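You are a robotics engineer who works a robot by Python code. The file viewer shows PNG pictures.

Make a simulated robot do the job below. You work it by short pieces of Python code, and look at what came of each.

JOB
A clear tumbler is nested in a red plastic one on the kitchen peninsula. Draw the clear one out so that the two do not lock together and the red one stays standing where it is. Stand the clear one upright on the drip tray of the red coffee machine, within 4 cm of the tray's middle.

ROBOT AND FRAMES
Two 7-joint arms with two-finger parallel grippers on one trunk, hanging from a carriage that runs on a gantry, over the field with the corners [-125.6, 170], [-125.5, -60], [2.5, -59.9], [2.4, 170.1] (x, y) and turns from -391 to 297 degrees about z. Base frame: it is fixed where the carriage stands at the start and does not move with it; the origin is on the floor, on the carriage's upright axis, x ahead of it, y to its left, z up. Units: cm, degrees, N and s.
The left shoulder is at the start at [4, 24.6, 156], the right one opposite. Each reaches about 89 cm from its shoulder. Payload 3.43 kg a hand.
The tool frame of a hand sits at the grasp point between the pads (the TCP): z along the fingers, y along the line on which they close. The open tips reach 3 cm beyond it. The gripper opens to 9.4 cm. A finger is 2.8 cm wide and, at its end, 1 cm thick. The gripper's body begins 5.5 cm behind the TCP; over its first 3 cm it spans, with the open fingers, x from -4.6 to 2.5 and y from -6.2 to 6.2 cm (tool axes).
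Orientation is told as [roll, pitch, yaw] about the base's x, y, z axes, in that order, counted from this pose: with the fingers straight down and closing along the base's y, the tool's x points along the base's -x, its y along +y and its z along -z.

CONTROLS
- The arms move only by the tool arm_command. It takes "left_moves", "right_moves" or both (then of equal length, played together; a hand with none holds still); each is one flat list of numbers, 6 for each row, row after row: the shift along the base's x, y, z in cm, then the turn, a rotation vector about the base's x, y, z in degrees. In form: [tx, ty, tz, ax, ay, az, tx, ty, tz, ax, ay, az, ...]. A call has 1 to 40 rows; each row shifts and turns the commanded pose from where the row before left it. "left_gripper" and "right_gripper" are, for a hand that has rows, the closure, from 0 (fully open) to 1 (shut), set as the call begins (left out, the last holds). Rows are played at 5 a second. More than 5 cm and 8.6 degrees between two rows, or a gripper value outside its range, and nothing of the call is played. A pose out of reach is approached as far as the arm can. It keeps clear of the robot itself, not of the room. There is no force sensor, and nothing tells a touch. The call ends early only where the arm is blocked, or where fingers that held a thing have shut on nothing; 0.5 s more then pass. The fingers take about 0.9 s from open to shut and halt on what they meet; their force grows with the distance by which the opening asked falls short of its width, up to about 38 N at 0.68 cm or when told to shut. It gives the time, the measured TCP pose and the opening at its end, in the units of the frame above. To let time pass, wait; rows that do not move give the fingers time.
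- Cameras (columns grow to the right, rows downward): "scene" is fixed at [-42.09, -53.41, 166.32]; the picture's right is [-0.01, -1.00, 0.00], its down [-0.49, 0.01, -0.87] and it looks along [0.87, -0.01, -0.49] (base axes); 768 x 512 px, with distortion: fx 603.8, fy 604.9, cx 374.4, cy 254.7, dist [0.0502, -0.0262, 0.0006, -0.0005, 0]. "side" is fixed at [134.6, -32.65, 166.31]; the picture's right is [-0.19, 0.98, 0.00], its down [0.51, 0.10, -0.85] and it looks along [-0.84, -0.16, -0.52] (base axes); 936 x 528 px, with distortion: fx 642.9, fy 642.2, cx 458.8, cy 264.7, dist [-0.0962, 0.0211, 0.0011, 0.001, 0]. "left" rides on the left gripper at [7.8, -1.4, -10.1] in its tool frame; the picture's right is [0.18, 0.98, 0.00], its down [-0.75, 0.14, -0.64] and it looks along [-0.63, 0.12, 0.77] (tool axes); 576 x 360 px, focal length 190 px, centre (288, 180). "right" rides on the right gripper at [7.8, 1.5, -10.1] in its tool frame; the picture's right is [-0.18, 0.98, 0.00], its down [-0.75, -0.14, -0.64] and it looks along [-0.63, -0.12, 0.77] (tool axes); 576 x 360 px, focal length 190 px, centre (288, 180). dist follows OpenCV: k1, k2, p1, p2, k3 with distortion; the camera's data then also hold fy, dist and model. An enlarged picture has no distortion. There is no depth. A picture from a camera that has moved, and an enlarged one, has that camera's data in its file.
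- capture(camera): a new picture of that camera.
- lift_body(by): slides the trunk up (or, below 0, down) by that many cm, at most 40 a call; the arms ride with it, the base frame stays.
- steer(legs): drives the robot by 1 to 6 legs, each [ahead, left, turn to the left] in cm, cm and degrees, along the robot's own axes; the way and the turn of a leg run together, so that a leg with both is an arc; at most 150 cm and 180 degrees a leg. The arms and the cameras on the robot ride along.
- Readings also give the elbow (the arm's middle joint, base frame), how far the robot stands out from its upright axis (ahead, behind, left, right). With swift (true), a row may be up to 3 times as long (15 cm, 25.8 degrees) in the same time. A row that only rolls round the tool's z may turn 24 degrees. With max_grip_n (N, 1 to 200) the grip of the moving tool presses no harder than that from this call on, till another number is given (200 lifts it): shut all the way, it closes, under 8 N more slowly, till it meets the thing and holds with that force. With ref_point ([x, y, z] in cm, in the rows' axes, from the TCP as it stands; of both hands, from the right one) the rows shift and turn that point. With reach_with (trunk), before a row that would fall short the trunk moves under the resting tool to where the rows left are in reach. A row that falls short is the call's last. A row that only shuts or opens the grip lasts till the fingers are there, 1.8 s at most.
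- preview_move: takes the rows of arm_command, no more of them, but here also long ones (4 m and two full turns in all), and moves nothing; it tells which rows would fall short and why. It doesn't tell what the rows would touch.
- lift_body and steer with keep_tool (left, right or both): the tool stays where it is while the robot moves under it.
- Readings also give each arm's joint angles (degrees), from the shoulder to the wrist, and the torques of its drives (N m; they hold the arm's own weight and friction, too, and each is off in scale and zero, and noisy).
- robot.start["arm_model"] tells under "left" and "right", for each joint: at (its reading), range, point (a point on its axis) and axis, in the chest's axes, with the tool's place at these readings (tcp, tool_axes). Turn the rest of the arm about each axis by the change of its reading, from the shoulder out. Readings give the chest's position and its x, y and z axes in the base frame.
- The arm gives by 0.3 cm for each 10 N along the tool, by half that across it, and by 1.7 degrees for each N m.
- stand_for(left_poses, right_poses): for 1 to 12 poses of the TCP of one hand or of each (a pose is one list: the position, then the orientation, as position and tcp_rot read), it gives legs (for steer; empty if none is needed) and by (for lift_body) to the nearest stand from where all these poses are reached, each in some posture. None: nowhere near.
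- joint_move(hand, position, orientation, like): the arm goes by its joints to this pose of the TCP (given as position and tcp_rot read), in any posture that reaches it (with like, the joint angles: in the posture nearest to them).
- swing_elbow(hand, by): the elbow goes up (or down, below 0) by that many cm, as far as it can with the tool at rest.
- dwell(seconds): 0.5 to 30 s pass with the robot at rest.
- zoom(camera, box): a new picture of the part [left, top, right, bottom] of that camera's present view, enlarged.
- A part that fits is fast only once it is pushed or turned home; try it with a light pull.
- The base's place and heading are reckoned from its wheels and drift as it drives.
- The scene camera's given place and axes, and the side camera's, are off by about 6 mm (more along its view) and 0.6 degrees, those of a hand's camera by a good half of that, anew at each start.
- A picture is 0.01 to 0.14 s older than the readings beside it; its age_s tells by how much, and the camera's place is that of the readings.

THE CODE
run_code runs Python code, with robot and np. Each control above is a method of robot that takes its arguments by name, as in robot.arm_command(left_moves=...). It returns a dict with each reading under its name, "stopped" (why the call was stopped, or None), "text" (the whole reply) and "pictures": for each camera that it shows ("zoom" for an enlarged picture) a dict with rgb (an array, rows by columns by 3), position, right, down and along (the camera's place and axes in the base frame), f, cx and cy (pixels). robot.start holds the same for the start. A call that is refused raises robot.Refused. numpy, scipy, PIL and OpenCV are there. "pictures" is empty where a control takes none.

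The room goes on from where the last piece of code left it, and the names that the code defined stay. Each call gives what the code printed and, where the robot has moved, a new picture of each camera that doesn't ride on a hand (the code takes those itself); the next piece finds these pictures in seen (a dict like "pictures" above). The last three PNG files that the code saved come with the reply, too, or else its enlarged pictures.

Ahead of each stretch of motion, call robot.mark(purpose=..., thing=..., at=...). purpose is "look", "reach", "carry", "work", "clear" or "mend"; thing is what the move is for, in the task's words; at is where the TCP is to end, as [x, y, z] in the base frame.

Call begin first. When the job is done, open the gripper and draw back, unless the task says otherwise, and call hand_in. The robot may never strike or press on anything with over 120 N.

Request:
begin()

```text
The code runs in /workdir/runs/start0.
time: 0.0
left_position: [55.61, -2.94, 125.86]
left_tcp_rot: [0.0, -0.1, 0.0]
left_width: 9.42
left_joint angles: [37.9, -16.3, -26.0, 74.4, 9.4, -115.2, 21.6]
left_joint torques: [19.06, -7.91, 0.16, 7.98, -0.33, -0.08, -0.09]
left_elbow: [25.8, 14.0, 132.8]
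right_position: [32.32, -42.49, 125.03]
right_tcp_rot: [0.0, 0.0, -0.1]
right_width: 9.4
right_joint angles: [-22.7, 110.5, 0.8, 127.4, -60.4, 1.7, 132.1]
right_joint torques: [9.75, 10.92, 6.48, 0.02, -0.06, 0.14, -0.04]
right_elbow: [11.42, -56.27, 166.1]
trunk travel left (down, up): [-71.3, 6.8]
robot x, y, heading: [0.12, 0.2, 0.1]
stands out: [60.6, 9.4, 31.7, 64.6]
chest position: [0.04, 0.07, 156.11]
chest axes: [[1.0, 0.0, 0.0], [0.0, 1.0, 0.0], [0.0, 0.0, 1.0]]
at 0 s; pictures: scene, side
```

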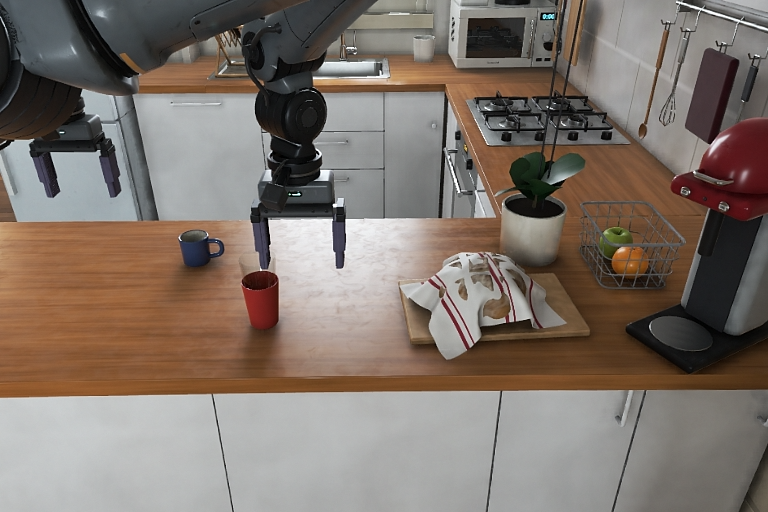

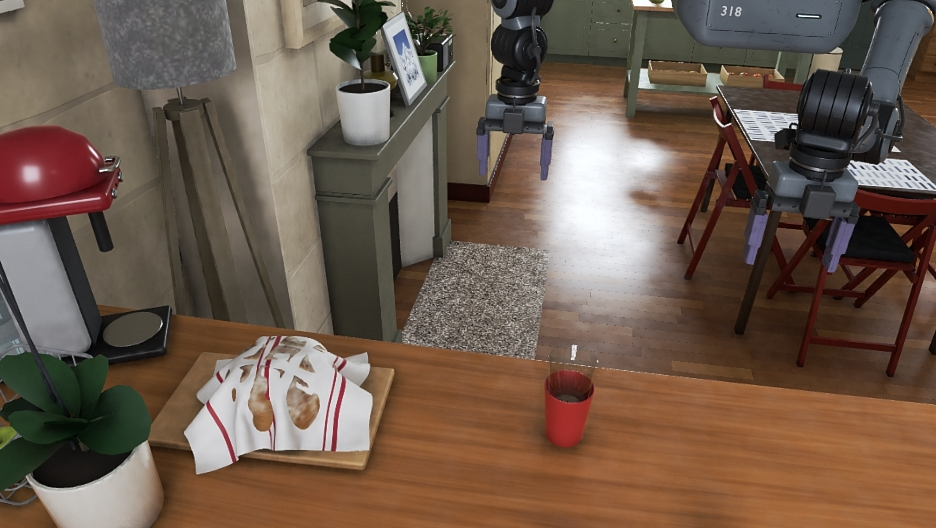

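```python
from PIL import Image
import json
print(robot.start.keys())
print(robot.start['arm_model'])
Z={}
for n,c,b in [('a','scene',[215,240,305,340]),('b','side',[515,335,625,455]),('c','scene',[600,100,768,390])]:
    r=robot.zoom(camera=c,box=b); p=r['pictures']['zoom']; Z[n]=p
    print({k:v for k,v in p.items() if k!='rgb'},p['rgb'].shape)
    Image.fromarray(p['rgb']).save(n+'.png')
```

```text
dict_keys(['stopped', 'text', 'time', 'left_position', 'left_tcp_rot', 'left_width', 'left_joint angles', 'left_joint torques', 'left_elbow', 'right_position', 'right_tcp_rot', 'right_width', 'right_joint angles', 'right_joint torques', 'right_elbow', 'trunk travel left (down, up)', 'robot x, y, heading', 'stands out', 'chest position', 'chest axes', 'pictures', 'arm_model'])
{'left': {'at': [37.86, -16.28, -25.98, 74.36, 9.44, -115.17, 21.55], 'range': [[-66.0, 170.0], [-23.0, 147.0], [-147.0, 147.0], [2.0, 144.0], [-84.0, 84.0], [-115.0, 115.0], [-172.0, 172.0]], 'point': [[4.0, 17.32, 0.0], [4.0, 24.62, 0.0], [9.99, 21.77, -7.7], [25.94, 13.8, -23.64], [48.97, -0.29, -14.57], [55.54, -2.88, -11.24], [55.55, -2.89, -16.74]], 'axis': [[0.0, -1.0, 0.0], [0.7895, 0.0, 0.6138], [-0.5892, 0.2804, 0.7578], [-0.5005, -0.8629, -0.0699], [-0.3964, 0.1566, 0.9046], [-0.3675, -0.93, 0.0], [-0.0009, 0.0004, 1.0]], 'slides': [False, False, False, False, False, False, False], 'tcp': [55.56, -2.89, -30.24], 'tool_axes': [[-1.0, 0.0001, -0.0009], [0.0001, 1.0, -0.0004], [0.0009, -0.0004, -1.0]]}, 'right': {'at': [-22.7, 110.48, 0.79, 127.38, -60.43, 1.68, 132.12], 'range': [[-66.0, 170.0], [-23.0, 147.0], [-147.0, 147.0], [2.0, 144.0], [-84.0, 84.0], [-115.0, 115.0], [-172.0, 172.0]], 'point': [[4.0, -17.32, 0.0], [4.0, -24.62, 0.0], [5.37, -34.14, 3.28], [11.48, -56.34, 9.77], [32.11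, -42.46, -4.1], [32.27, -42.63, -11.91], [32.27, -42.63, -17.41]], 'axis': [[0.0, -1.0, 0.0], [-0.9225, 0.0, 0.386], [0.135, -0.9368, 0.3228], [0.3488, 0.3499, 0.8695], [0.6703, -0.7415, 0.0295], [0.7418, 0.6706, 0.0001], [0.0002, 0.0, -1.0]], 'slides': [False, False, False, False, False, False, False], 'tcp': [32.27, -42.63, -30.91], 'tool_axes': [[-1.0, 0.0, -0.0002], [0.0, 1.0, 0.0], [0.0002, 0.0, -1.0]]}}
{'position': array([-42.09, -53.41, 166.32]), 'right': array([-0.0116, -0.9999,  0.    ]), 'down': array([-0.4913,  0.0057, -0.871 ]), 'along': array([ 0.8709, -0.0101, -0.4913]), 'f': 3103.4, 'cx': 969.9, 'cy': 75.2, 'age_s': 0.02} (512, 768, 3)
{'position': array([134.6 , -32.65, 166.31]), 'right': array([-0.1884,  0.9821,  0.    ]), 'down': array([ 0.5114,  0.0981, -0.8537]), 'along': array([-0.8384, -0.1609, -0.5207]), 'f': 2758.1, 'cx': -14.0, 'cy': -302.5, 'age_s': 0.039} (526, 936, 3)
{'position': array([-42.09, -53.41, 166.32]), 'right': array([-0.0116, -0.9999,  0.    ]), 'down': array([-0.4913,  0.0057, -0.871 ]), 'along': array([ 0.8709, -0.0101, -0.4913]), 'f': 1077.0, 'cx': 75.0, 'cy': 273.2, 'age_s': 0.02} (512, 768, 3)
at 0 s; pictures: a.png, b.png, c.png
```

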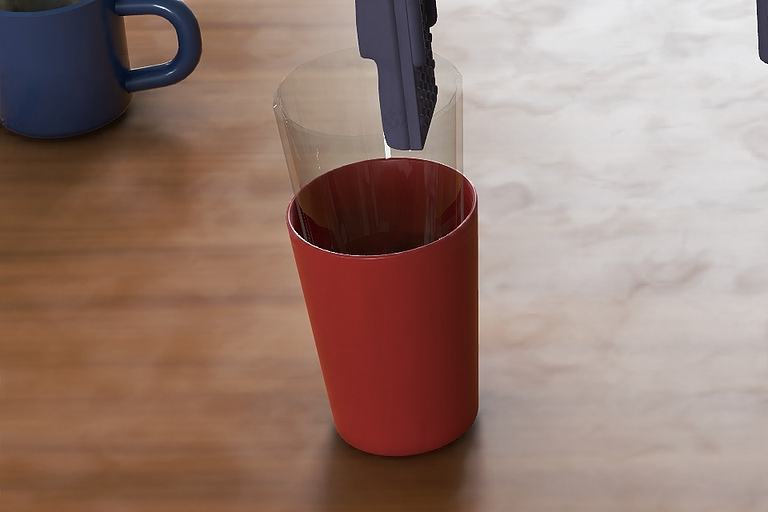

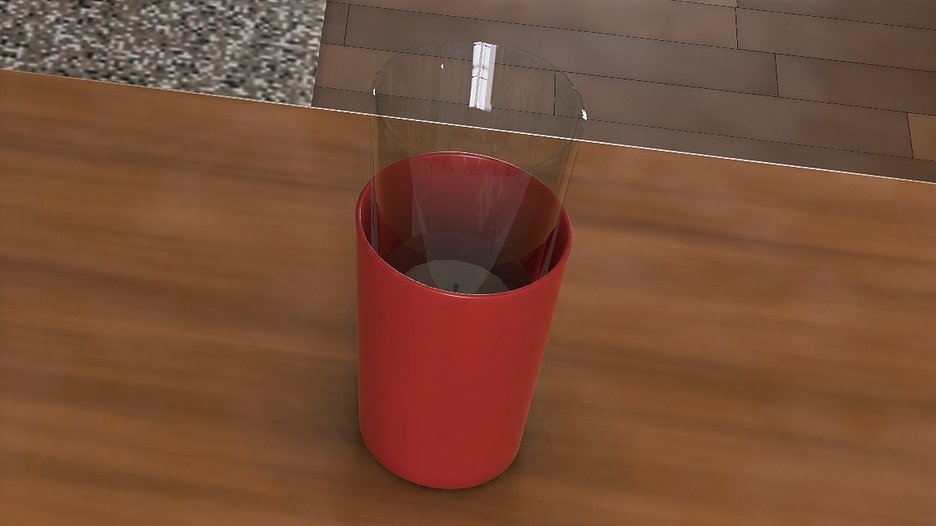

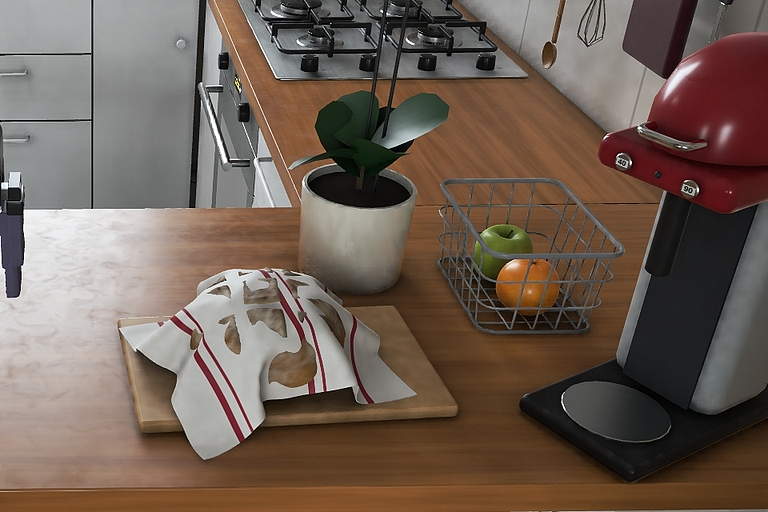

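```python
for n,c,b in [('d','scene',[610,285,768,385]),('e','side',[0,120,200,375]),('f','side',[70,285,190,375])]:
    r=robot.zoom(camera=c,box=b); p=r['pictures']['zoom']; Z[n]=p
    print({k:v for k,v in p.items() if k!='rgb'},p['rgb'].shape)
    Image.fromarray(p['rgb']).save(n+'.png')
```

```text
{'position': array([-42.09, -53.41, 166.32]), 'right': array([-0.0116, -0.9999,  0.    ]), 'down': array([-0.4913,  0.0057, -0.871 ]), 'along': array([ 0.8709, -0.0101, -0.4913]), 'f': 3011.3, 'cx': -1165.2, 'cy': -139.2, 'age_s': 0.02} (512, 768, 3)
{'position': array([134.6 , -32.65, 166.31]), 'right': array([-0.1884,  0.9821,  0.    ]), 'down': array([ 0.5114,  0.0981, -0.8537]), 'along': array([-0.8384, -0.1609, -0.5207]), 'f': 1253.7, 'cx': 999.6, 'cy': 299.5, 'age_s': 0.039} (526, 936, 3)
{'position': array([134.6 , -32.65, 166.31]), 'right': array([-0.1884,  0.9821,  0.    ]), 'down': array([ 0.5114,  0.0981, -0.8537]), 'along': array([-0.8384, -0.1609, -0.5207]), 'f': 3598.4, 'cx': 2365.8, 'cy': -115.1, 'age_s': 0.039} (526, 936, 3)
at 0 s; pictures: d.png, e.png, f.png
```

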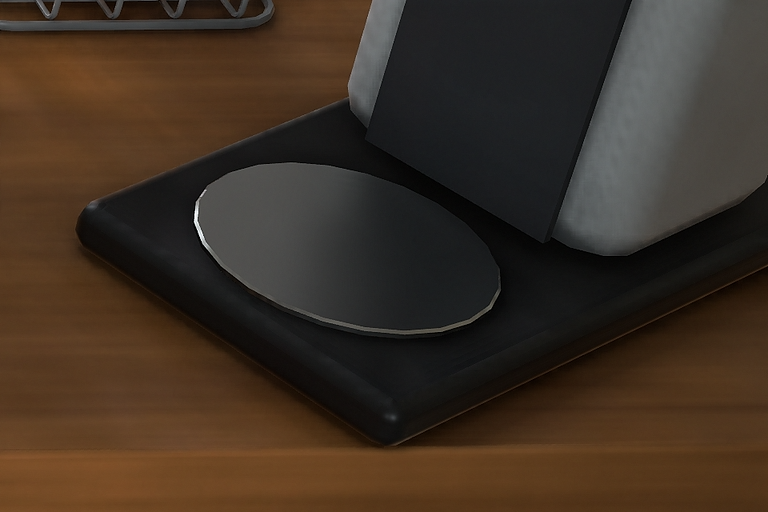

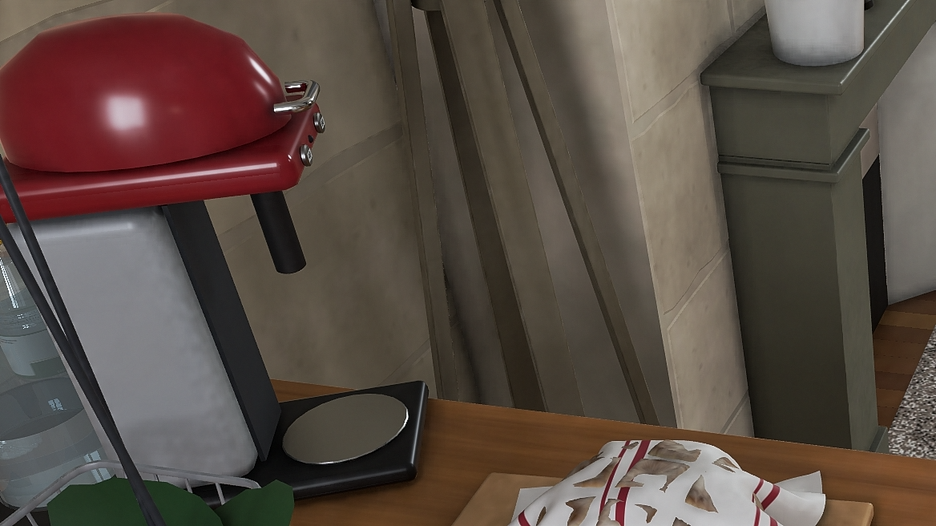

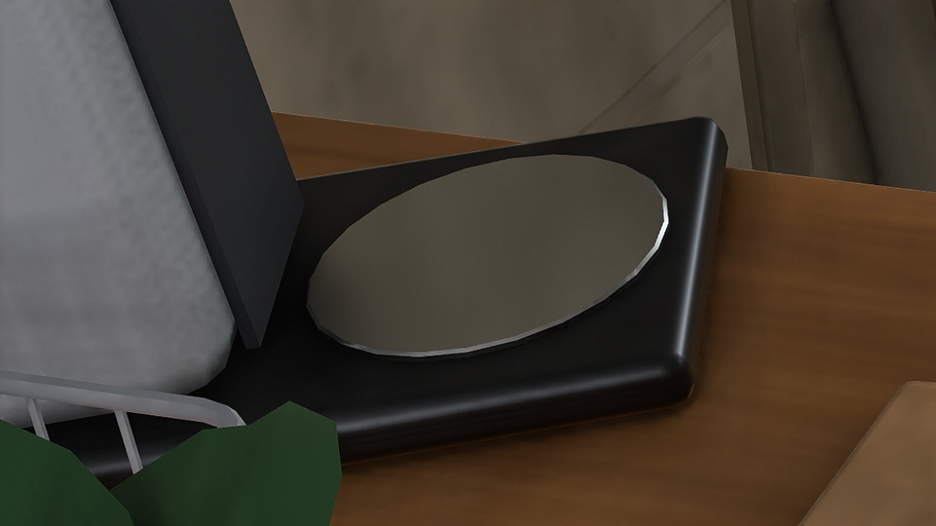

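```python
def ray(p,u,v):
    d=np.array(p['along'])+(u-p['cx'])/p['f']*np.array(p['right'])+(v-p['cy'])/p['f']*np.array(p['down'])
    return np.array(p['position'],float),d/np.linalg.norm(d)
def tri(*obs):
    A=np.zeros((3,3));b=np.zeros(3);R=[ray(*o) for o in obs]
    for o,d in R:
        M=np.eye(3)-np.outer(d,d);A+=M;b+=M@o
    x=np.linalg.solve(A,b)
    return x.round(2),[round(float(np.linalg.norm(np.cross(x-o,d))),2) for o,d in R]
def onz(p,u,v,z):
    o,d=ray(p,u,v);return (o+d*(z-o[2])/d[2]).round(2)
def proj(p,X):
    X=np.atleast_2d(X)-np.array(p['position']);z=X@np.array(p['along'])
    return np.c_[p['cx']+p['f']*(X@np.array(p['right']))/z,p['cy']+p['f']*(X@np.array(p['down']))/z]
a,b,c,d,e,f=[Z[k] for k in 'abcdef']
print('red rim',tri((a,383,206.5),(b,464,223.5)))
print('clear rim',tri((a,368.5,92),(b,478.5,105)))
print('red base',tri((a,406,415),(b,440,428)))
print('tray',tri((d,347,247),(f,487,254)))
print('corner near',tri((d,391,417),(f,710,124)))
print('corner far',tri((d,92,207),(f,680,362)))
print('panel near',tri((d,546,242),(f,303,205)))
print('panel far',tri((d,366,140),(f,258,346)))
print('spout tip',tri((c,658,270),(e,290,266)))
print('btn1',tri((c,622,161),(e,308,155)))
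print('btn2',tri((c,689,188),(e,321,122)))
for n,cam,bx in [('g','scene',[225,240,295,300]),('h','side',[535,338,615,408]),('i','scene',[660,150,768,270])]:
    r=robot.zoom(camera=cam,box=bx); p=r['pictures']['zoom']; Z[n]=p
    print({k:v for k,v in p.items() if k!='rgb'},p['rgb'].shape)
    Image.fromarray(p['rgb']).save(n+'.png')
```

```text
red rim (array([ 61.95, -30.76, 101.92]), [0.76, 0.76])
clear rim (array([ 61.95, -30.72, 107.12]), [0.73, 0.73])
red base (array([ 61.76, -30.78,  92.  ]), [0.8, 0.8])
tray (array([  52.42, -112.89,   94.37]), [1.19, 1.19])
corner near (array([  43.31, -110.65,   93.55]), [1.11, 1.11])
corner far (array([  55.77, -104.02,   93.87]), [1.37, 1.37])
panel near (array([  51.71, -120.15,   94.97]), [1.28, 1.28])
panel far (array([  58.77, -116.39,   94.98]), [1.2, 1.2])
spout tip (array([  52.27, -112.85,  112.16]), [1.11, 1.11])
btn1 (array([  53.05, -106.69,  123.79]), [1.09, 1.09])
btn2 (array([  46.78, -109.99,  123.8 ]), [1.1, 1.1])
{'position': array([-42.09, -53.41, 166.32]), 'right': array([-0.0116, -0.9999,  0.    ]), 'down': array([-0.4913,  0.0057, -0.871 ]), 'along': array([ 0.8709, -0.0101, -0.4913]), 'f': 5169.5, 'cx': 1360.8, 'cy': 125.3, 'age_s': 0.02} (512, 768, 3)
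{'position': array([134.6 , -32.65, 166.31]), 'right': array([-0.1884,  0.9821,  0.    ]), 'down': array([ 0.5114,  0.0981, -0.8537]), 'along': array([-0.8384, -0.1609, -0.5207]), 'f': 4747.6, 'cx': -396.1, 'cy': -543.3, 'age_s': 0.039} (526, 936, 3)
{'position': array([-42.09, -53.41, 166.32]), 'right': array([-0.0116, -0.9999,  0.    ]), 'down': array([-0.4913,  0.0057, -0.871 ]), 'along': array([ 0.8709, -0.0101, -0.4913]), 'f': 2607.7, 'cx': -909.6, 'cy': 446.9, 'age_s': 0.02} (512, 768, 3)
at 0 s; pictures: g.png, h.png, i.png
```

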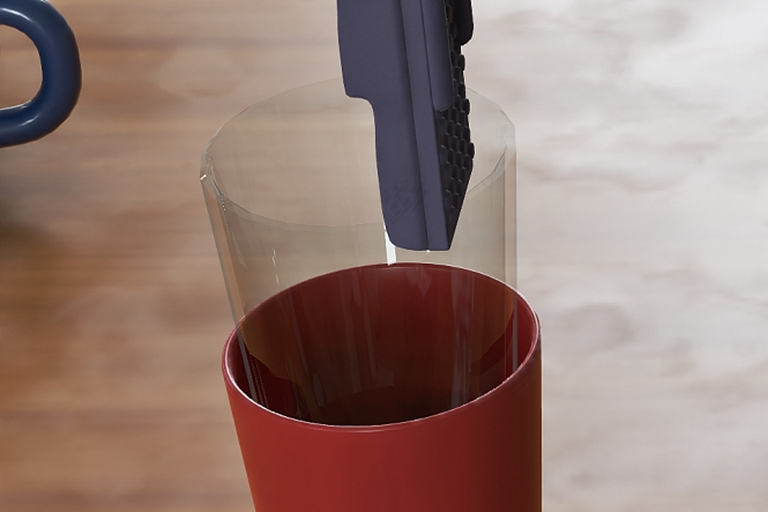

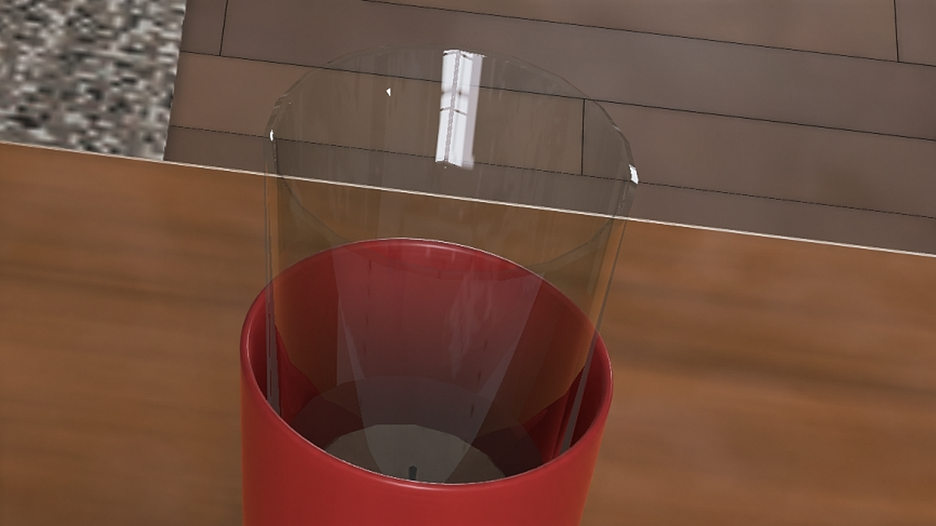

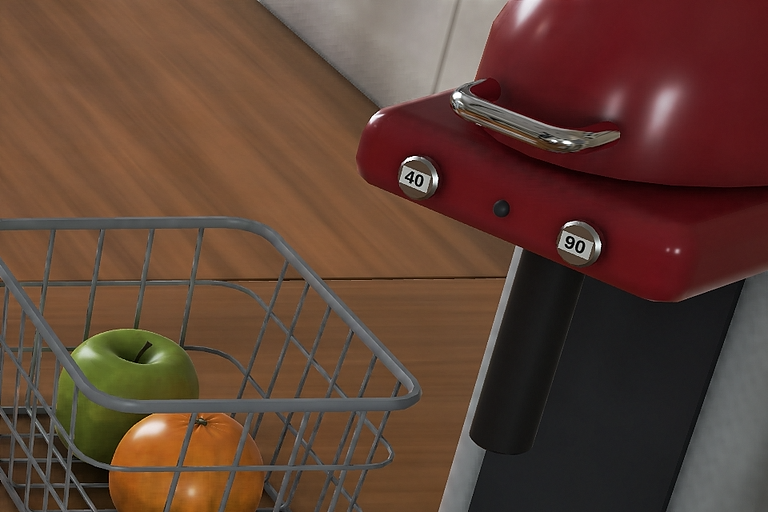

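```python
for n in ['left','right']:
    r=robot.capture(camera=n); p=r['pictures'][n]; Z[n+'0']=p
    print({k:v for k,v in p.items() if k!='rgb'},p['rgb'].shape)
    Image.fromarray(p['rgb']).resize((1152,720),Image.LANCZOS).save(n+'.png')
```

```text
{'position': array([ 47.82,  -4.36, 136.  ]), 'right': array([-1.841e-01,  9.829e-01,  1.000e-04]), 'down': array([0.7529, 0.1409, 0.6429]), 'along': array([ 0.6319,  0.1183, -0.7659]), 'f': 189.5, 'cx': 288.0, 'cy': 180.0, 'age_s': 0.043} (360, 576, 3)
{'position': array([ 24.57, -41.22, 135.08]), 'right': array([ 1.830e-01,  9.831e-01, -2.000e-04]), 'down': array([ 0.7534, -0.1402,  0.6425]), 'along': array([ 0.6317, -0.1177, -0.7663]), 'f': 189.5, 'cx': 288.0, 'cy': 180.0, 'age_s': 0.026} (360, 576, 3)
at 0 s; pictures: left.png, right.png
```

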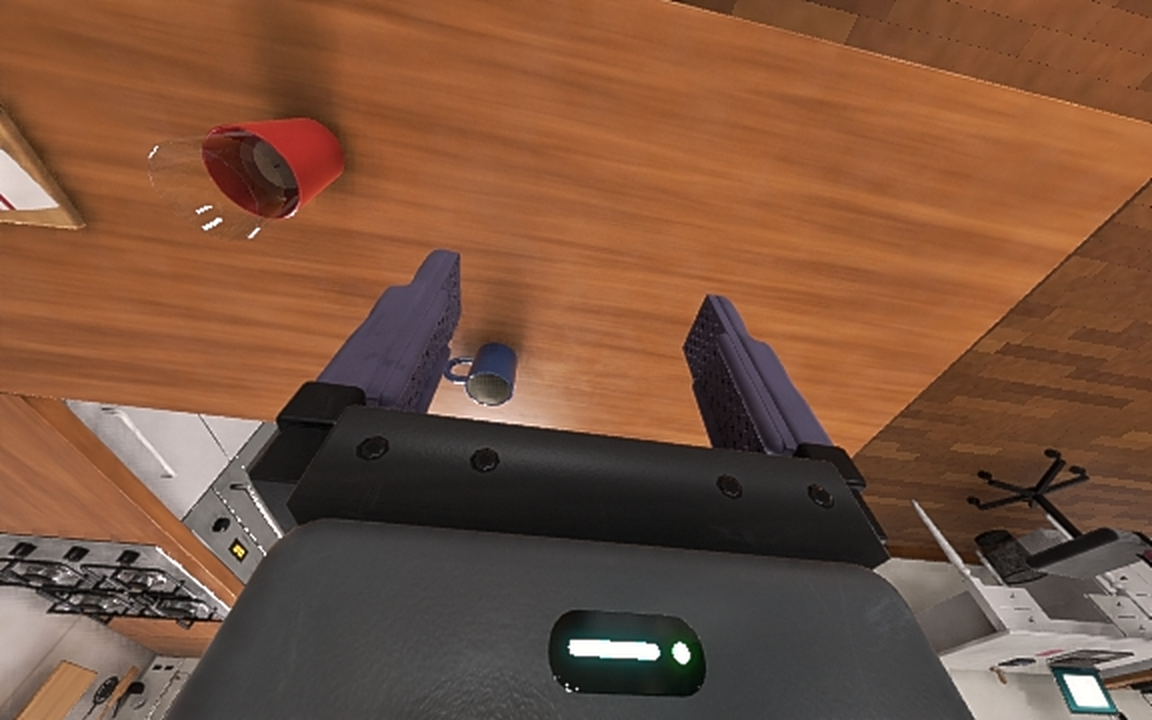

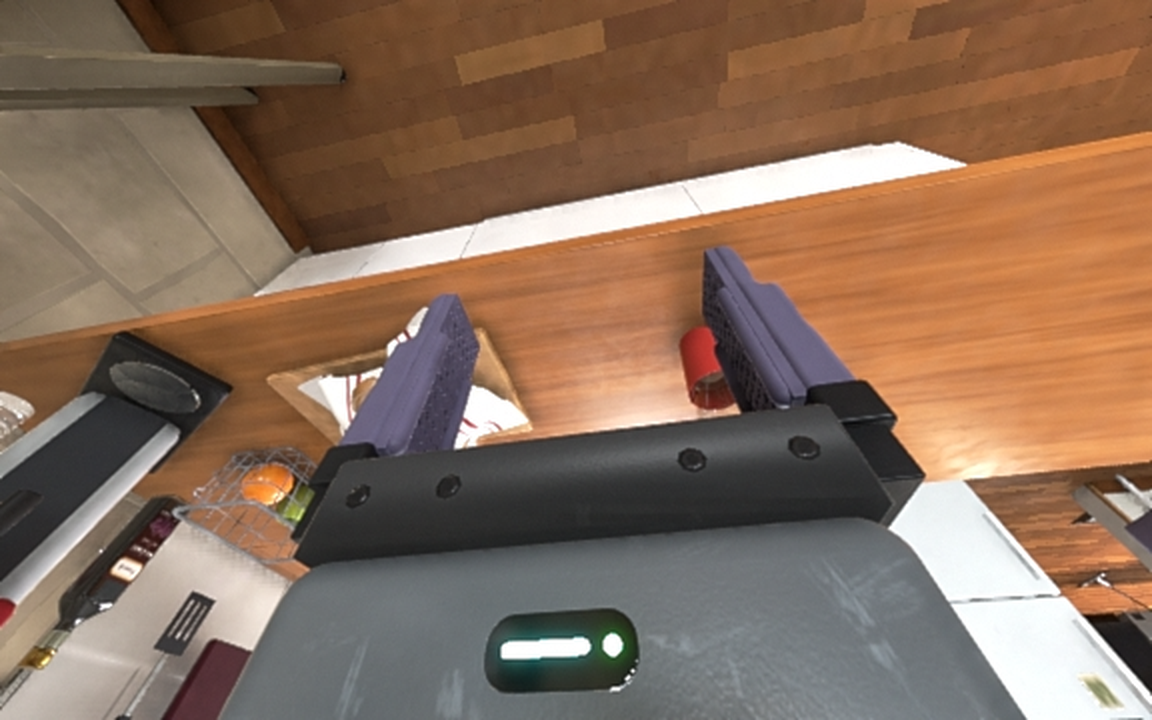

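```python
from PIL import ImageDraw
from scipy.spatial.transform import Rotation as Rot
R0=np.diag([-1.,1,-1])
def Rtool(rpy): return Rot.from_euler('xyz',rpy,degrees=True).as_matrix()@R0
S=robot.start
def tips(h,S=S):
    P=np.array(S[h+'_position']);R=Rtool(S[h+'_tcp_rot']);w=S[h+'_width']/2
    return np.array([P+R@np.array([0,s*(w+0.5),3.0]) for s in (-1,1)])
def zoom(n,cam,bx,pts=None,save=True):
    r=robot.zoom(camera=cam,box=bx); p=r['pictures']['zoom']; Z[n]=p
    im=Image.fromarray(p['rgb']);dr=ImageDraw.Draw(im)
    if pts is not None:
        for u,v in proj(p,pts): dr.ellipse([u-2,v-2,u+2,v+2],fill=(0,255,0))
        print(n,proj(p,pts).round(1).tolist()[:8])
    if save: im.save(n+'.png')
    return p
zoom('sr','scene',[240,190,360,280],tips('right'))
zoom('sl','scene',[20,125,140,210],tips('left'))
zoom('dr','side',[465,110,565,190],tips('right'));
```

```text
sr [[545.0, 449.8], [130.5, 451.9]]
sl [[544.4, 437.6], [182.0, 439.3]]
dr [[270.2, 412.5], [660.0, 442.3]]
at 0 s; pictures: sr.png, sl.png, dr.png
```

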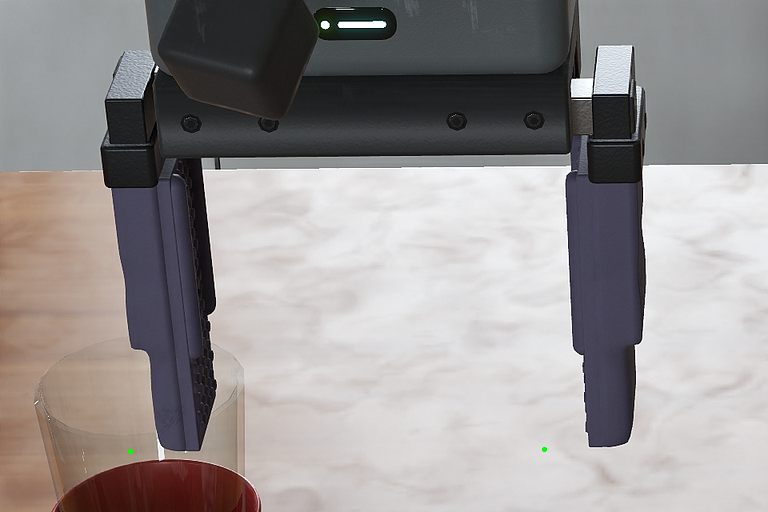

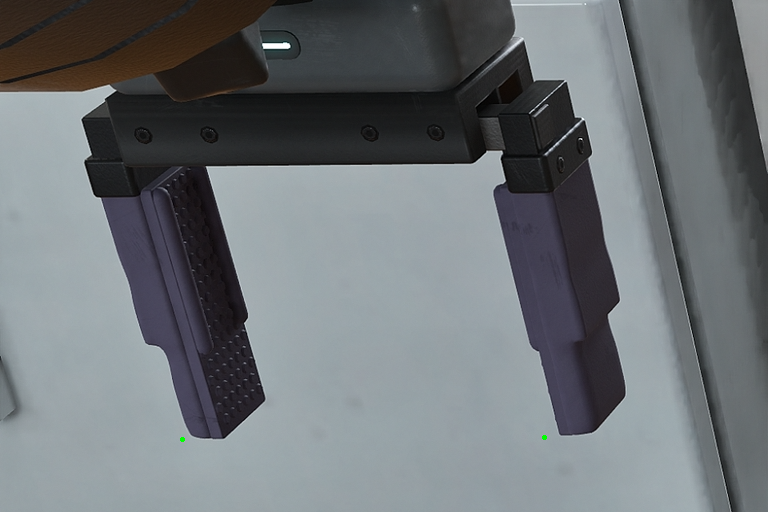

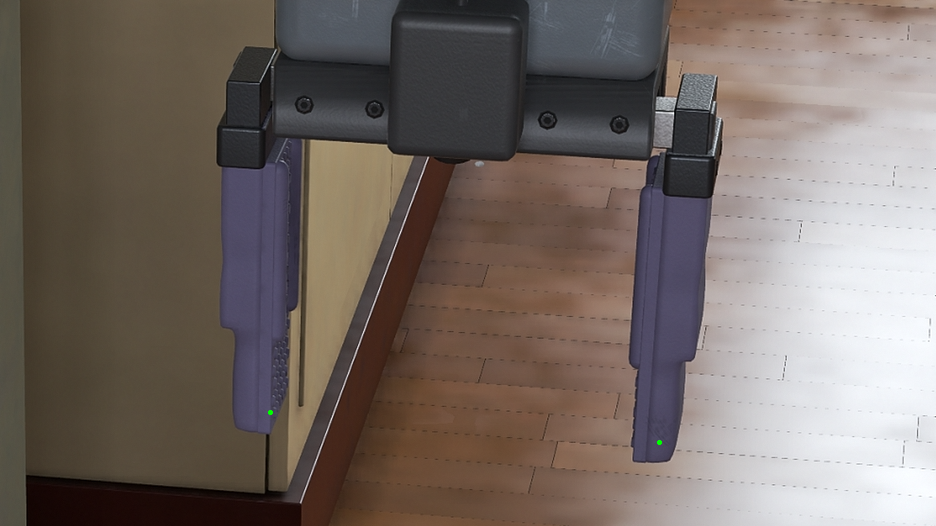

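```python
zoom('dl','side',[735,190,875,285],tips('left'))
zoom('l1','left',[60,45,185,130])
zoom('r1','right',[0,150,135,270]);
```

```text
dl [[138.8, 379.2], [590.1, 420.4]]
at 0 s; pictures: dl.png, l1.png, r1.png
```

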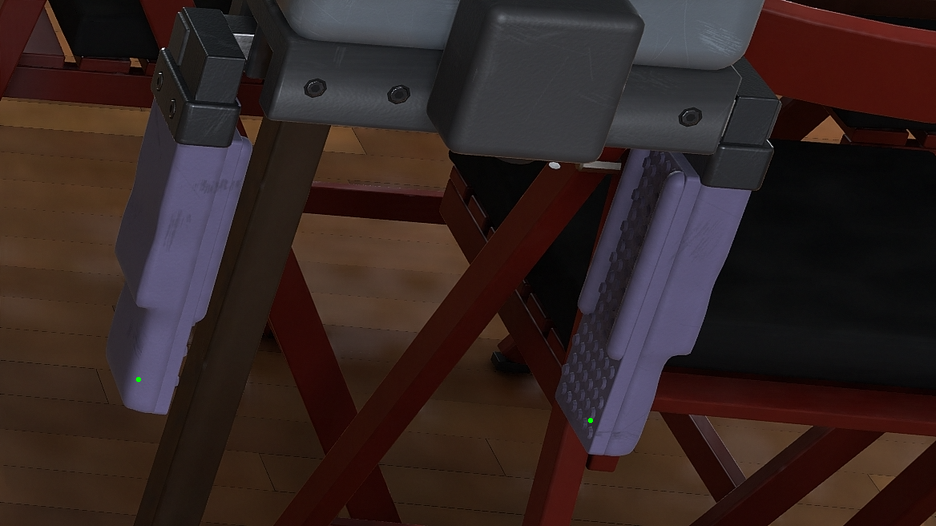

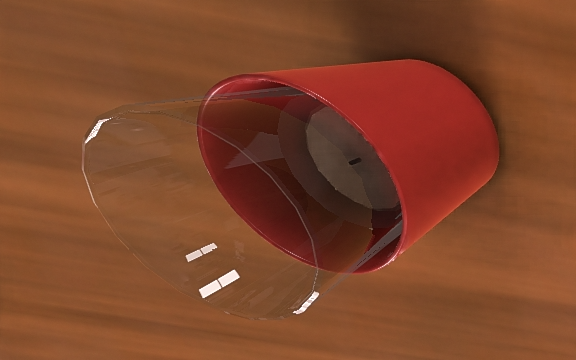

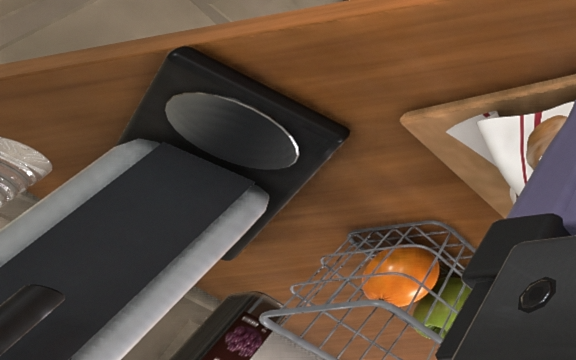

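```python
from scipy.optimize import least_squares
camof={k:'scene' for k in ['a','c','d','g','i','sr','sl']};camof.update({k:'side' for k in ['b','e','f','h','dr','dl']});camof.update(l1='left',r1='right',left0='left',right0='right')
cams=['scene','side','left','right']
def corr(p,q):
    R=Rot.from_rotvec(np.radians(q[3:])).as_matrix();o=dict(p)
    B=np.c_[p['right'],p['down'],p['along']]
    o['position']=np.array(p['position'])+B@q[:3];B2=B@R
    o['right'],o['down'],o['along']=B2.T;return o
fin=[('sr','right',1,1,201,450),('sr','right',1,-1,216,397),('sr','right',-1,1,588,446),
('sl','left',1,1,223,438),('sl','left',1,-1,266,400),('sl','left',-1,1,559,434),
('dr','right',-1,-1,272,432),('dr','right',-1,1,288,385),('dr','right',1,-1,634,461),
('dl','left',-1,-1,168,413),('dl','left',1,-1,589,454),('dl','left',1,1,556,400)]
pts={'cn':[('d',391,417),('f',710,124)],'cf':[('d',92,207),('f',680,362)],
'pn':[('d',546,242),('f',303,205),('r1',162,143)],'pf':[('d',366,140),('f',258,346),('r1',254,181)],
'sp':[('i',501,438),('e',290,265)],'b1':[('i',416,179),('e',309,155)],'b2':[('i',577,245),('e',322,122)]}
# circles by their bounding boxes l,t,r,b
cir={'red':[('g',221,263,541,431),('h',240,237,613,489),('l1',197,73,406,273)],
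'clear':[('g',200,None,515,None),('h',264,44,638,None),('l1',82,104,320,320),('a',274,46,463,None)],
'tray':[('d',194,162,501,334),('f',306,154,669,357),('r1',165,92,299,169)]}
th=np.linspace(0,2*np.pi,360)
def circ(c): return np.c_[c[0]+c[3]*np.cos(th),c[1]+c[3]*np.sin(th),c[2]+0*th]
x0=np.r_[np.zeros(24),1.2,3.0,np.concatenate([tri(*[(Z[k],u,v) for k,u,v in o])[0] for o in pts.values()]),62,-30.7,102,3.8,62,-30.7,107,3.7,52.4,-113,94.4,5.5]
def res(x):
    Q={c:x[6*i:6*i+6] for i,c in enumerate(cams)};r=[]
    for c in cams:
        s=1 if c in('scene','side') else .55
        r+=list(Q[c]/(s*np.array([.4,.4,.7,.4,.4,.4])))
    C=lambda k:corr(Z[k],Q[camof[k]])
    sig=lambda k:Z[k]['f']*(0.0008 if camof[k] in('scene','side') else 0.002)
    r+=[(x[24]-1.2)/.3,(x[25]-3)/.1]
    for k,h,sy,sx,u,v in fin:
        X=np.array(S[h+'_position'])+Rtool(S[h+'_tcp_rot'])@np.array([sx*x[24],sy*4.75,x[25]])
        r+=list((proj(C(k),X)[0]-[u,v])/sig(k)/1.7)
    j=26
    for n,o in pts.items():
        for k,u,v in o: r+=list((proj(C(k),x[j:j+3])[0]-[u,v])/sig(k)/2)
        j+=3
    for n,o in cir.items():
        for k,*bb in o:
            P=proj(C(k),circ(x[j:j+4]));m=np.r_[P.min(0),P.max(0)]
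            r+=[(m[i]-bb[i])/sig(k) for i in range(4) if bb[i] is not None]
        j+=4
    return np.array(r)
sol=least_squares(res,x0);x=sol.x;sd=np.sqrt(np.diag(np.linalg.inv(sol.jac.T@sol.jac)))
np.set_printoptions(suppress=True,precision=2,linewidth=160)
Q={c:x[6*i:6*i+6] for i,c in enumerate(cams)};print(Q,x[24:26],sol.cost,np.abs(sol.fun).max())
j=26
for n in pts: print(n,x[j:j+3],sd[j:j+3]);j+=3
for n in cir: print(n,x[j:j+4],sd[j:j+4]);j+=4
print(sol.fun)
```

```text
{'scene': array([-0.79,  0.25,  1.06, -0.38, -0.55,  0.48]), 'side': array([ 0.22, -0.18,  0.41, -0.1 , -0.  , -0.18]), 'left': array([-0.01, -0.15, -0.27,  0.17, -0.12,  0.01]), 'right': array([-0.  , -0.03,  0.05, -0.01,  0.04,  0.05])} [1.33 2.97] 12.051423153551067 1.969879962344775
cn [  43.47 -109.15   92.78] [0.27 0.29 0.28]
cf [  55.77 -102.54   93.1 ] [0.26 0.28 0.28]
pn [  51.89 -118.58   94.18] [0.25 0.32 0.28]
pf [  58.86 -114.83   94.12] [0.25 0.31 0.28]
sp [  52.53 -111.35  111.36] [0.27 0.28 0.25]
b1 [  53.25 -105.35  122.81] [0.27 0.25 0.23]
b2 [  47.06 -108.61  122.81] [0.27 0.25 0.23]
red [ 60.93 -29.79 101.5    3.67] [0.11 0.08 0.14 0.03]
clear [ 60.96 -29.83 106.7    3.55] [0.11 0.07 0.13 0.02]
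tray [  52.53 -111.23   93.67    5.48] [0.21 0.27 0.23 0.04]
[-1.97  0.63  1.52 -0.96 -1.37  1.2   0.55 -0.44  0.58 -0.24 -0.   -0.44 -0.07 -0.66 -0.7   0.77 -0.53  0.04 -0.   -0.12  0.13 -0.04  0.2   0.24  0.43 -0.31
 -0.53  0.3  -0.4  -0.07 -0.4   0.05  0.44  0.09  0.03  0.04  0.15 -0.05  0.25 -0.31  0.16  1.1   0.04 -0.29  0.09  0.1  -0.3  -0.08 -0.28 -0.55  0.2  -0.18
  0.24  0.19 -0.8   0.65 -0.78 -0.59 -0.15 -0.12 -0.38 -0.47  0.26 -0.59  0.19 -0.01  0.18  0.11  0.04  0.21  0.2  -0.24  0.21  0.24  0.02 -0.03  0.02  0.03
  0.01 -0.01  0.01  0.01  0.18  0.01 -0.11  0.08  0.39  0.21  0.19  0.26 -0.47  0.12  0.03 -0.18  0.25  0.33  0.31 -0.29 -0.45 -0.41  0.48  0.85 -0.71 -0.14
 -0.37 -0.02 -0.28  0.21  0.12 -0.06 -0.06  0.17  0.02 -0.11  0.25 -0.32 -0.43  0.5 ]
at 0 s; pictures: none, as the robot has not moved
```

```python
C=lambda k:corr(Z[k],Q[camof[k]])
print('bottom mark',tri((C('l1'),354,161),(C('h'),413,473)), tri((C('l1'),349,163),(C('h'),413,467)))
def rb(c):
    r=[]
    P=proj(C('a'),circ([60.93,-29.79,c[0],c[1]]));r+=[P[:,1].max()-457,P[:,0].max()-479]
    P=proj(C('b'),circ([60.93,-29.79,c[0],c[1]]));r+=[P[:,1].max()-489,P[:,0].min()-359]
    P=proj(C('l1'),circ([60.93,-29.79,c[0],c[1]]));r+=[P[:,1].min()-59,P[:,0].max()-499]
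    return r
s=least_squares(rb,[91,2.8]);print('red base',s.x,s.fun)
zoom('j','side',[130,310,420,490]);camof['j']='side'
zoom('k','scene',[385,230,605,375]);camof['k']='scene'
zoom('l2','left',[110,60,160,110]);camof['l2']='left'
im=Z['l2']['rgb'].astype(float);Image.fromarray((255*(im/255)**.55).astype('uint8')).resize((1152,720),Image.LANCZOS).save('l2.png')
```

```text
bottom mark (array([ 60.91, -29.76,  98.4 ]), [0.04, 0.04]) (array([ 60.96, -29.81,  98.63]), [0.01, 0.01])
red base [91.59  2.86] [ 0.32  0.4  -0.11  0.16 -0.17 -0.59]
at 0 s; pictures: j.png, k.png, l2.png
```

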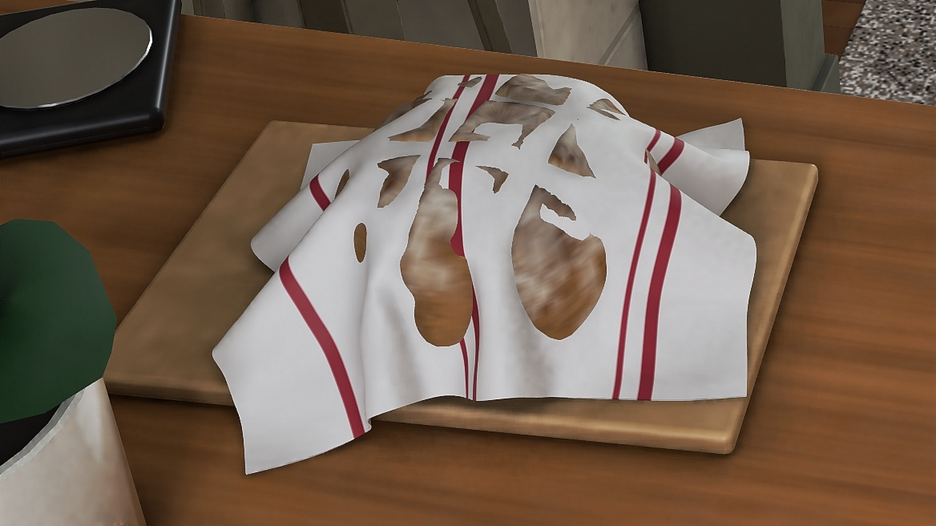

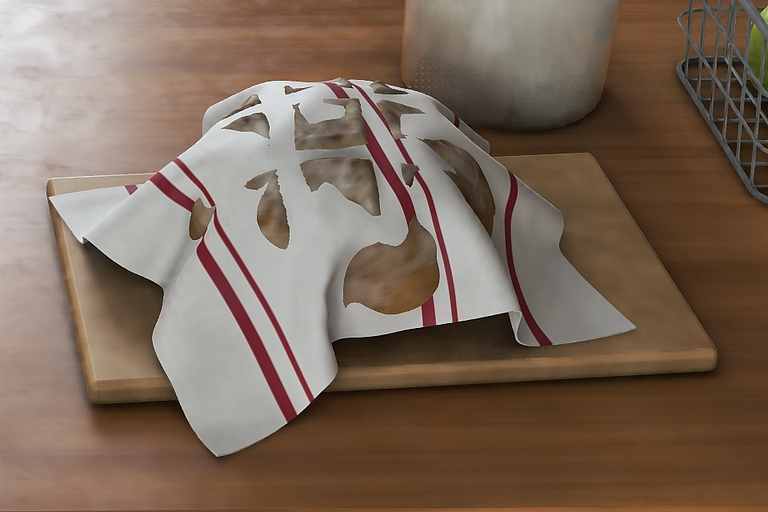

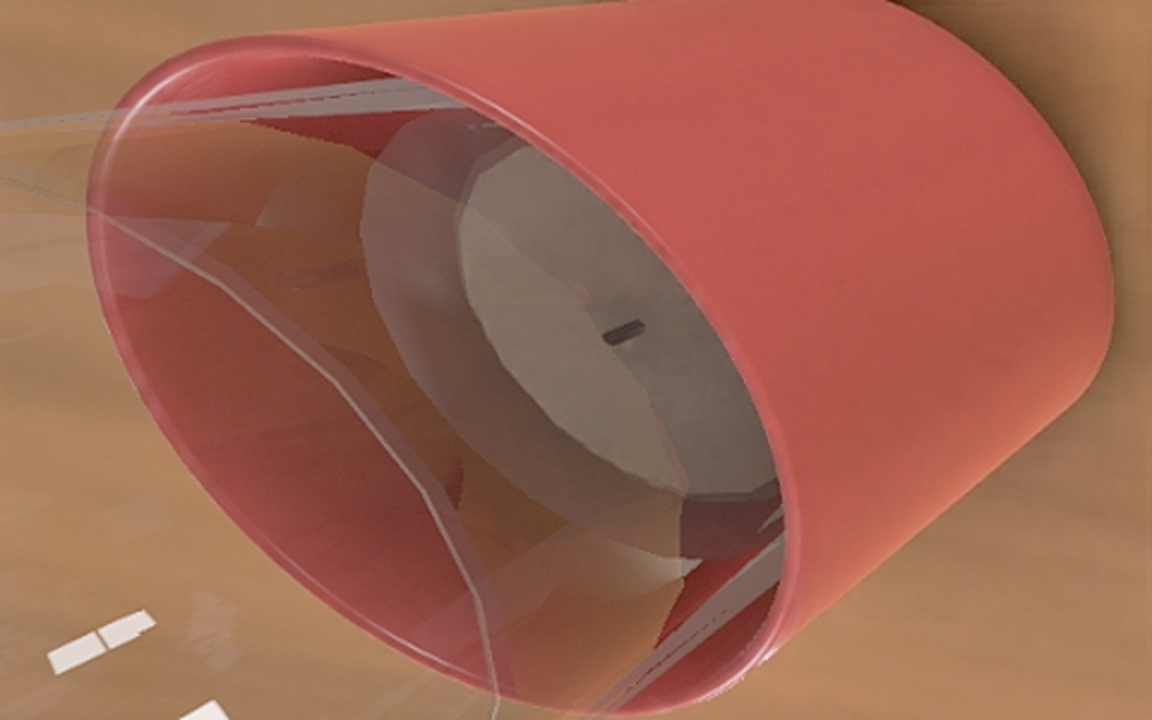

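```python
print('bread top',tri((C('k'),297,104),(C('j'),518,148)),tri((C('k'),296,149),(C('j'),554,112)))
print('board',[onz(C('k'),u,v,92.9) for u,v in [(50,179),(90,385),(716,350),(590,153)]])
print('counter edge',onz(C('d'),100,452,91.4),onz(C('d'),700,445,91.4))
print('lamp foot',onz(C('right0'),172,37,0),onz(C('right0'),128,49,0),'wall',onz(C('right0'),152,125,0),onz(C('right0'),75,0,0))
sp=S['pictures']['side']
print('mantel foot',onz(sp,445,258,0),'basket',[onz(C('c'),u,v,91.6) for u,v in [(478,333),(588,333),(438,262)]])
from scipy.spatial.transform import Slerp
def rows_from(P,Rs):
    out=[]
    for i in range(1,len(P)):
        out+=list(P[i]-P[i-1])+list(np.degrees((Rs[i]*Rs[i-1].inv()).as_rotvec()))
    return [float(v) for v in out]
def bez(cp,t):
    cp=[np.array(p,float) for p in cp]
    while len(cp)>1: cp=[(1-t)*p+t*q for p,q in zip(cp[:-1],cp[1:])]
    return cp[0]
def ease(n,k=2):
    w=np.ones(n)
    for i in range(k): w[i]=w[-1-i]=(i+1)/(k+1)
    return np.r_[0,np.cumsum(w)]/w.sum()
E=lambda r:Rot.from_euler('xyz',r,degrees=True)
def path(cp,r0,r1,n,k=2):
    tt=np.linspace(0,1,200);B=np.array([bez(cp,t) for t in tt]);L=np.r_[0,np.cumsum(np.linalg.norm(np.diff(B,axis=0),axis=1))]
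    s=np.clip(ease(n,k),0,1);P=np.array([bez(cp,t) for t in np.interp(s*L[-1],L,tt)])
    Rs=Slerp([0,1],Rot.concatenate([E(r0),E(r1)]))(s)
    return rows_from(P,Rs)
G=np.array([60.95,-29.82,104.6])
p0=np.array(S['right_position'])
for yaw in (0,-15,15):
    dv=np.array([np.cos(np.radians(yaw)),np.sin(np.radians(yaw)),0])
    pre=G-9.5*dv+[0,0,1.5]
    r1=path([p0,p0+[4,5,-8],pre-6*dv+[0,0,2],pre],S['right_tcp_rot'],[0,-64,yaw],13)
    r2=path([pre,G],[0,-64,yaw],[0,-64,yaw],6)
    r3=path([G,G+[0,0,11]],[0,-64,yaw],[0,-64,yaw],6)
    print(yaw,robot.preview_move(right_moves=r1+r2+r3)['text'])
print(robot.stand_for(right_poses=[[52.5,-111.2,102,0,-64,-45],[45,-103,106,0,-64,-45]])['text'])
```

```text
bread top (array([ 65.55, -72.12, 103.01]), [0.08, 0.08]) (array([ 61.65, -71.66, 102.39]), [0.05, 0.05])
board [array([ 73.82, -58.22,  92.9 ]), array([ 52.42, -59.51,  92.9 ]), array([ 54.8 , -94.92,  92.9 ]), array([ 76.05, -93.43,  92.9 ])]
counter edge [ 43.33 -98.72  91.4 ] [  43.25 -120.67   91.4 ]
lamp foot [  19.35 -107.27    0.  ] [  19.75 -135.91    0.  ] wall [  64.5  -151.91    0.  ] [  -3.78 -147.84    0.  ]
mantel foot [-138.26  -92.12    0.  ] basket [array([  71.4 , -102.94,   91.6 ]), array([  71.05, -116.54,   91.6 ]), array([  89.57, -103.39,   91.6 ])]
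0 right hand would fall short: row 8, 9, 10, 11, 12, 13, 16, 17, 18 (row 8: joint 1 at its end (1 is at the shoulder); short by 2.7 cm and 6.0 degrees; another posture of the arm reaches the last pose; with reach_with the robot looks for a place from which the rows are in reach)
-15 right hand would fall short: row 7, 8, 9, 10, 11, 12, 13, 16, 17, 18 (row 7: joint 1, 2 at its end (1 is at the shoulder); short by 1.1 cm and 2.0 degrees; another posture of the arm reaches the last pose; with reach_with the robot looks for a place from which the rows are in reach)
15 right hand would fall short: row 8, 9, 10, 11, 12, 13, 14, 15, 16, 17, 18, 19 (row 8: joint 1 at its end (1 is at the shoulder); short by 2.1 cm and 5.0 degrees; another posture of the arm reaches the last pose; with reach_with the robot looks for a place from which the rows are in reach)
legs: [[2.13, -37.51, 0.0]]
by: -20.0
at 0 s; pictures: scene, side
```

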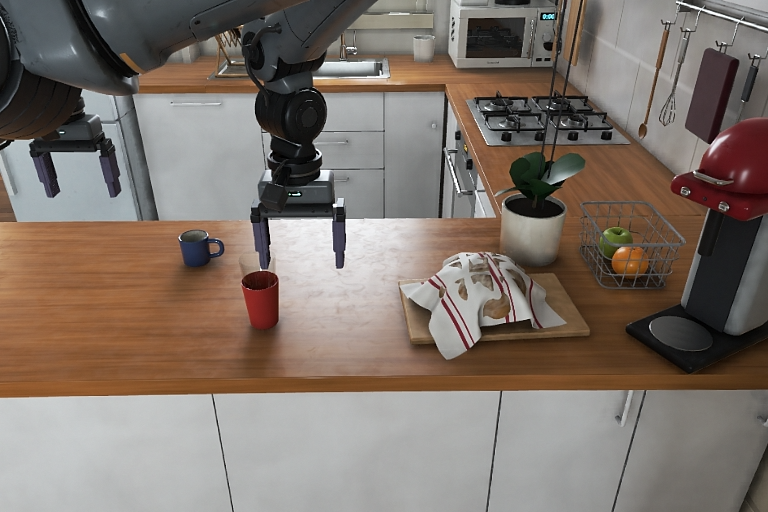

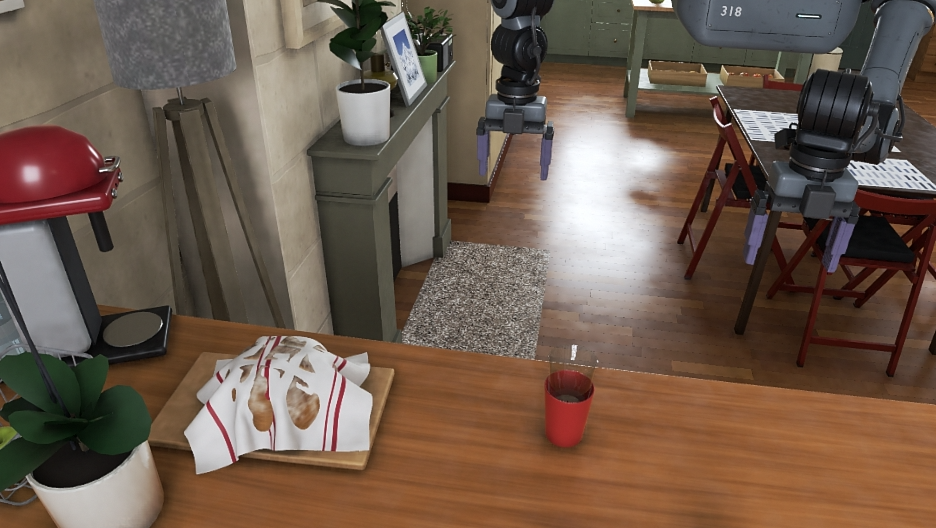

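```python
import cv2
AM=S['arm_model']
def fk(h,q,chest=np.array(S['chest position']),hd=0):
    m=AM[h];R=np.eye(3);t=np.zeros(3);J=[]
    for i in range(7):
        p=np.array(m['point'][i]);ax=np.array(m['axis'][i]);J.append(R@p+t)
        Ri=Rot.from_rotvec(ax/np.linalg.norm(ax)*np.radians(q[i]-m['at'][i])).as_matrix()
        t=R@(p-Ri@p)+t;R=R@Ri
    H=E([0,0,hd]).as_matrix()
    return H@(R@np.array(m['tcp'])+t)+chest,H@R@np.array(m['tool_axes']).T,np.array(J)@H.T+chest
def ik(h,P,rpy,q0,w=0.003,**kw):
    rg=np.array(AM[h]['range']);Rt=Rtool(rpy)
    def r(q):
        p,R,_=fk(h,q,**kw);return np.r_[p-P,np.degrees(Rot.from_matrix(R@Rt.T).as_rotvec())*.5,w*(q-q0)]
    s=least_squares(r,np.clip(q0,rg[:,0]+3,rg[:,1]-3),bounds=(rg[:,0]+2,rg[:,1]-2));return s.x,np.linalg.norm(s.fun[:6])
q0=np.array(S['right_joint angles'])
rng=np.random.default_rng(0)
for yaw in (0,):
  for name,qq in [('cur',q0)]+[('r',np.array([10,20,a3,60,a5,a6,a7])) for a3 in (-40,0,40) for a5 in (0,) for a6,a7 in ((-30,0),(30,0),(30,150))]:
    q,er=ik('right',G,[0,-64,yaw],qq.astype(float));print(yaw,name,q.round(0),round(er,2),fk('right',q)[2][3].round(0))
print(sp.keys())
def und(p,u,v):
    K=np.array([[p['f'],0,p['cx']],[0,p['fy'],p['cy']],[0,0,1]]);n=cv2.undistortPoints(np.array([[[u,v]]],float),K,np.array(p['dist']))[0,0];return p['cx']+p['f']*n[0],p['cy']+p['f']*n[1]
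for uv in [(112,84),(236,68),(183,108),(285,325),(222,318)]:
    o,dd=ray(sp,*und(sp,*uv));print(uv,[(o+dd*(X-o[0])/dd[0]).round(0) for X in (11,17)])
```

```text
0 cur [ 14.  34. -44.  75.  17. -19.  46.] 0.01 [ 13. -42. 128.]
0 r [  5.  20. -18.  76.   6. -15.  24.] 0.0 [ 10. -35. 124.]
0 r [  5.  19. -16.  76.   5. -15.  23.] 0.0 [ 10. -35. 124.]
0 r [ 26.  40. -67.  75.  24. -23.  62.] 0.0 [ 17. -44. 132.]
0 r [  3.   8.  -1.  76.  -3. -15.   9.] 0.0 [  9. -29. 123.]
0 r [  3.   9.  -2.  76.  -3. -15.   9.] 0.0 [  9. -30. 123.]
0 r [ 16.  35. -49.  75.  19. -19.  49.] 0.0 [ 14. -42. 129.]
0 r [  4.  -3.  15.  76. -11. -16.  -7.] 0.0 [ 10. -23. 123.]
0 r [  4.  -1.  11.  76. -10. -16.  -4.] 0.0 [  9. -25. 123.]
0 r [ 10.  29. -34.  76.  13. -17.  38.] 0.0 [ 12. -39. 127.]
dict_keys(['position', 'right', 'down', 'along', 'f', 'cx', 'cy', 'fy', 'dist', 'model', 'age_s', 'rgb'])
(112, 84) [array([  11., -136.,  128.]), array([  17., -131.,  130.])]
(236, 68) [array([  11., -104.,  133.]), array([  17., -101.,  134.])]
(183, 108) [array([  11., -119.,  123.]), array([  17., -115.,  125.])]
(285, 325) [array([  11., -103.,   66.]), array([ 17., -99.,  71.])]
(222, 318) [array([  11., -121.,   65.]), array([  17., -117.,   70.])]
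at 0 s; pictures: none, as the robot has not moved
```

```python
zoom('r2','right',[0,0,200,125]);camof['r2']='right'
zoom('m','side',[70,0,330,340]);camof['m']='side'
o1,d1=ray(C('right0'),171,37);_,d2=ray(C('right0'),0,35);n=np.cross(d1,d2)
for uv in [(183,108),(203,110),(280,322)]:
    o,dd=ray(sp,*und(sp,*uv));t=((o1-o)@n)/(dd@n);print(uv,o+t*dd)
```

```text
(183, 108) [   9.84 -119.87  122.98]
(203, 110) [  10.97 -114.1   123.11]
(280, 322) [  16.54 -100.92   70.94]
at 0 s; pictures: r2.png, m.png
```

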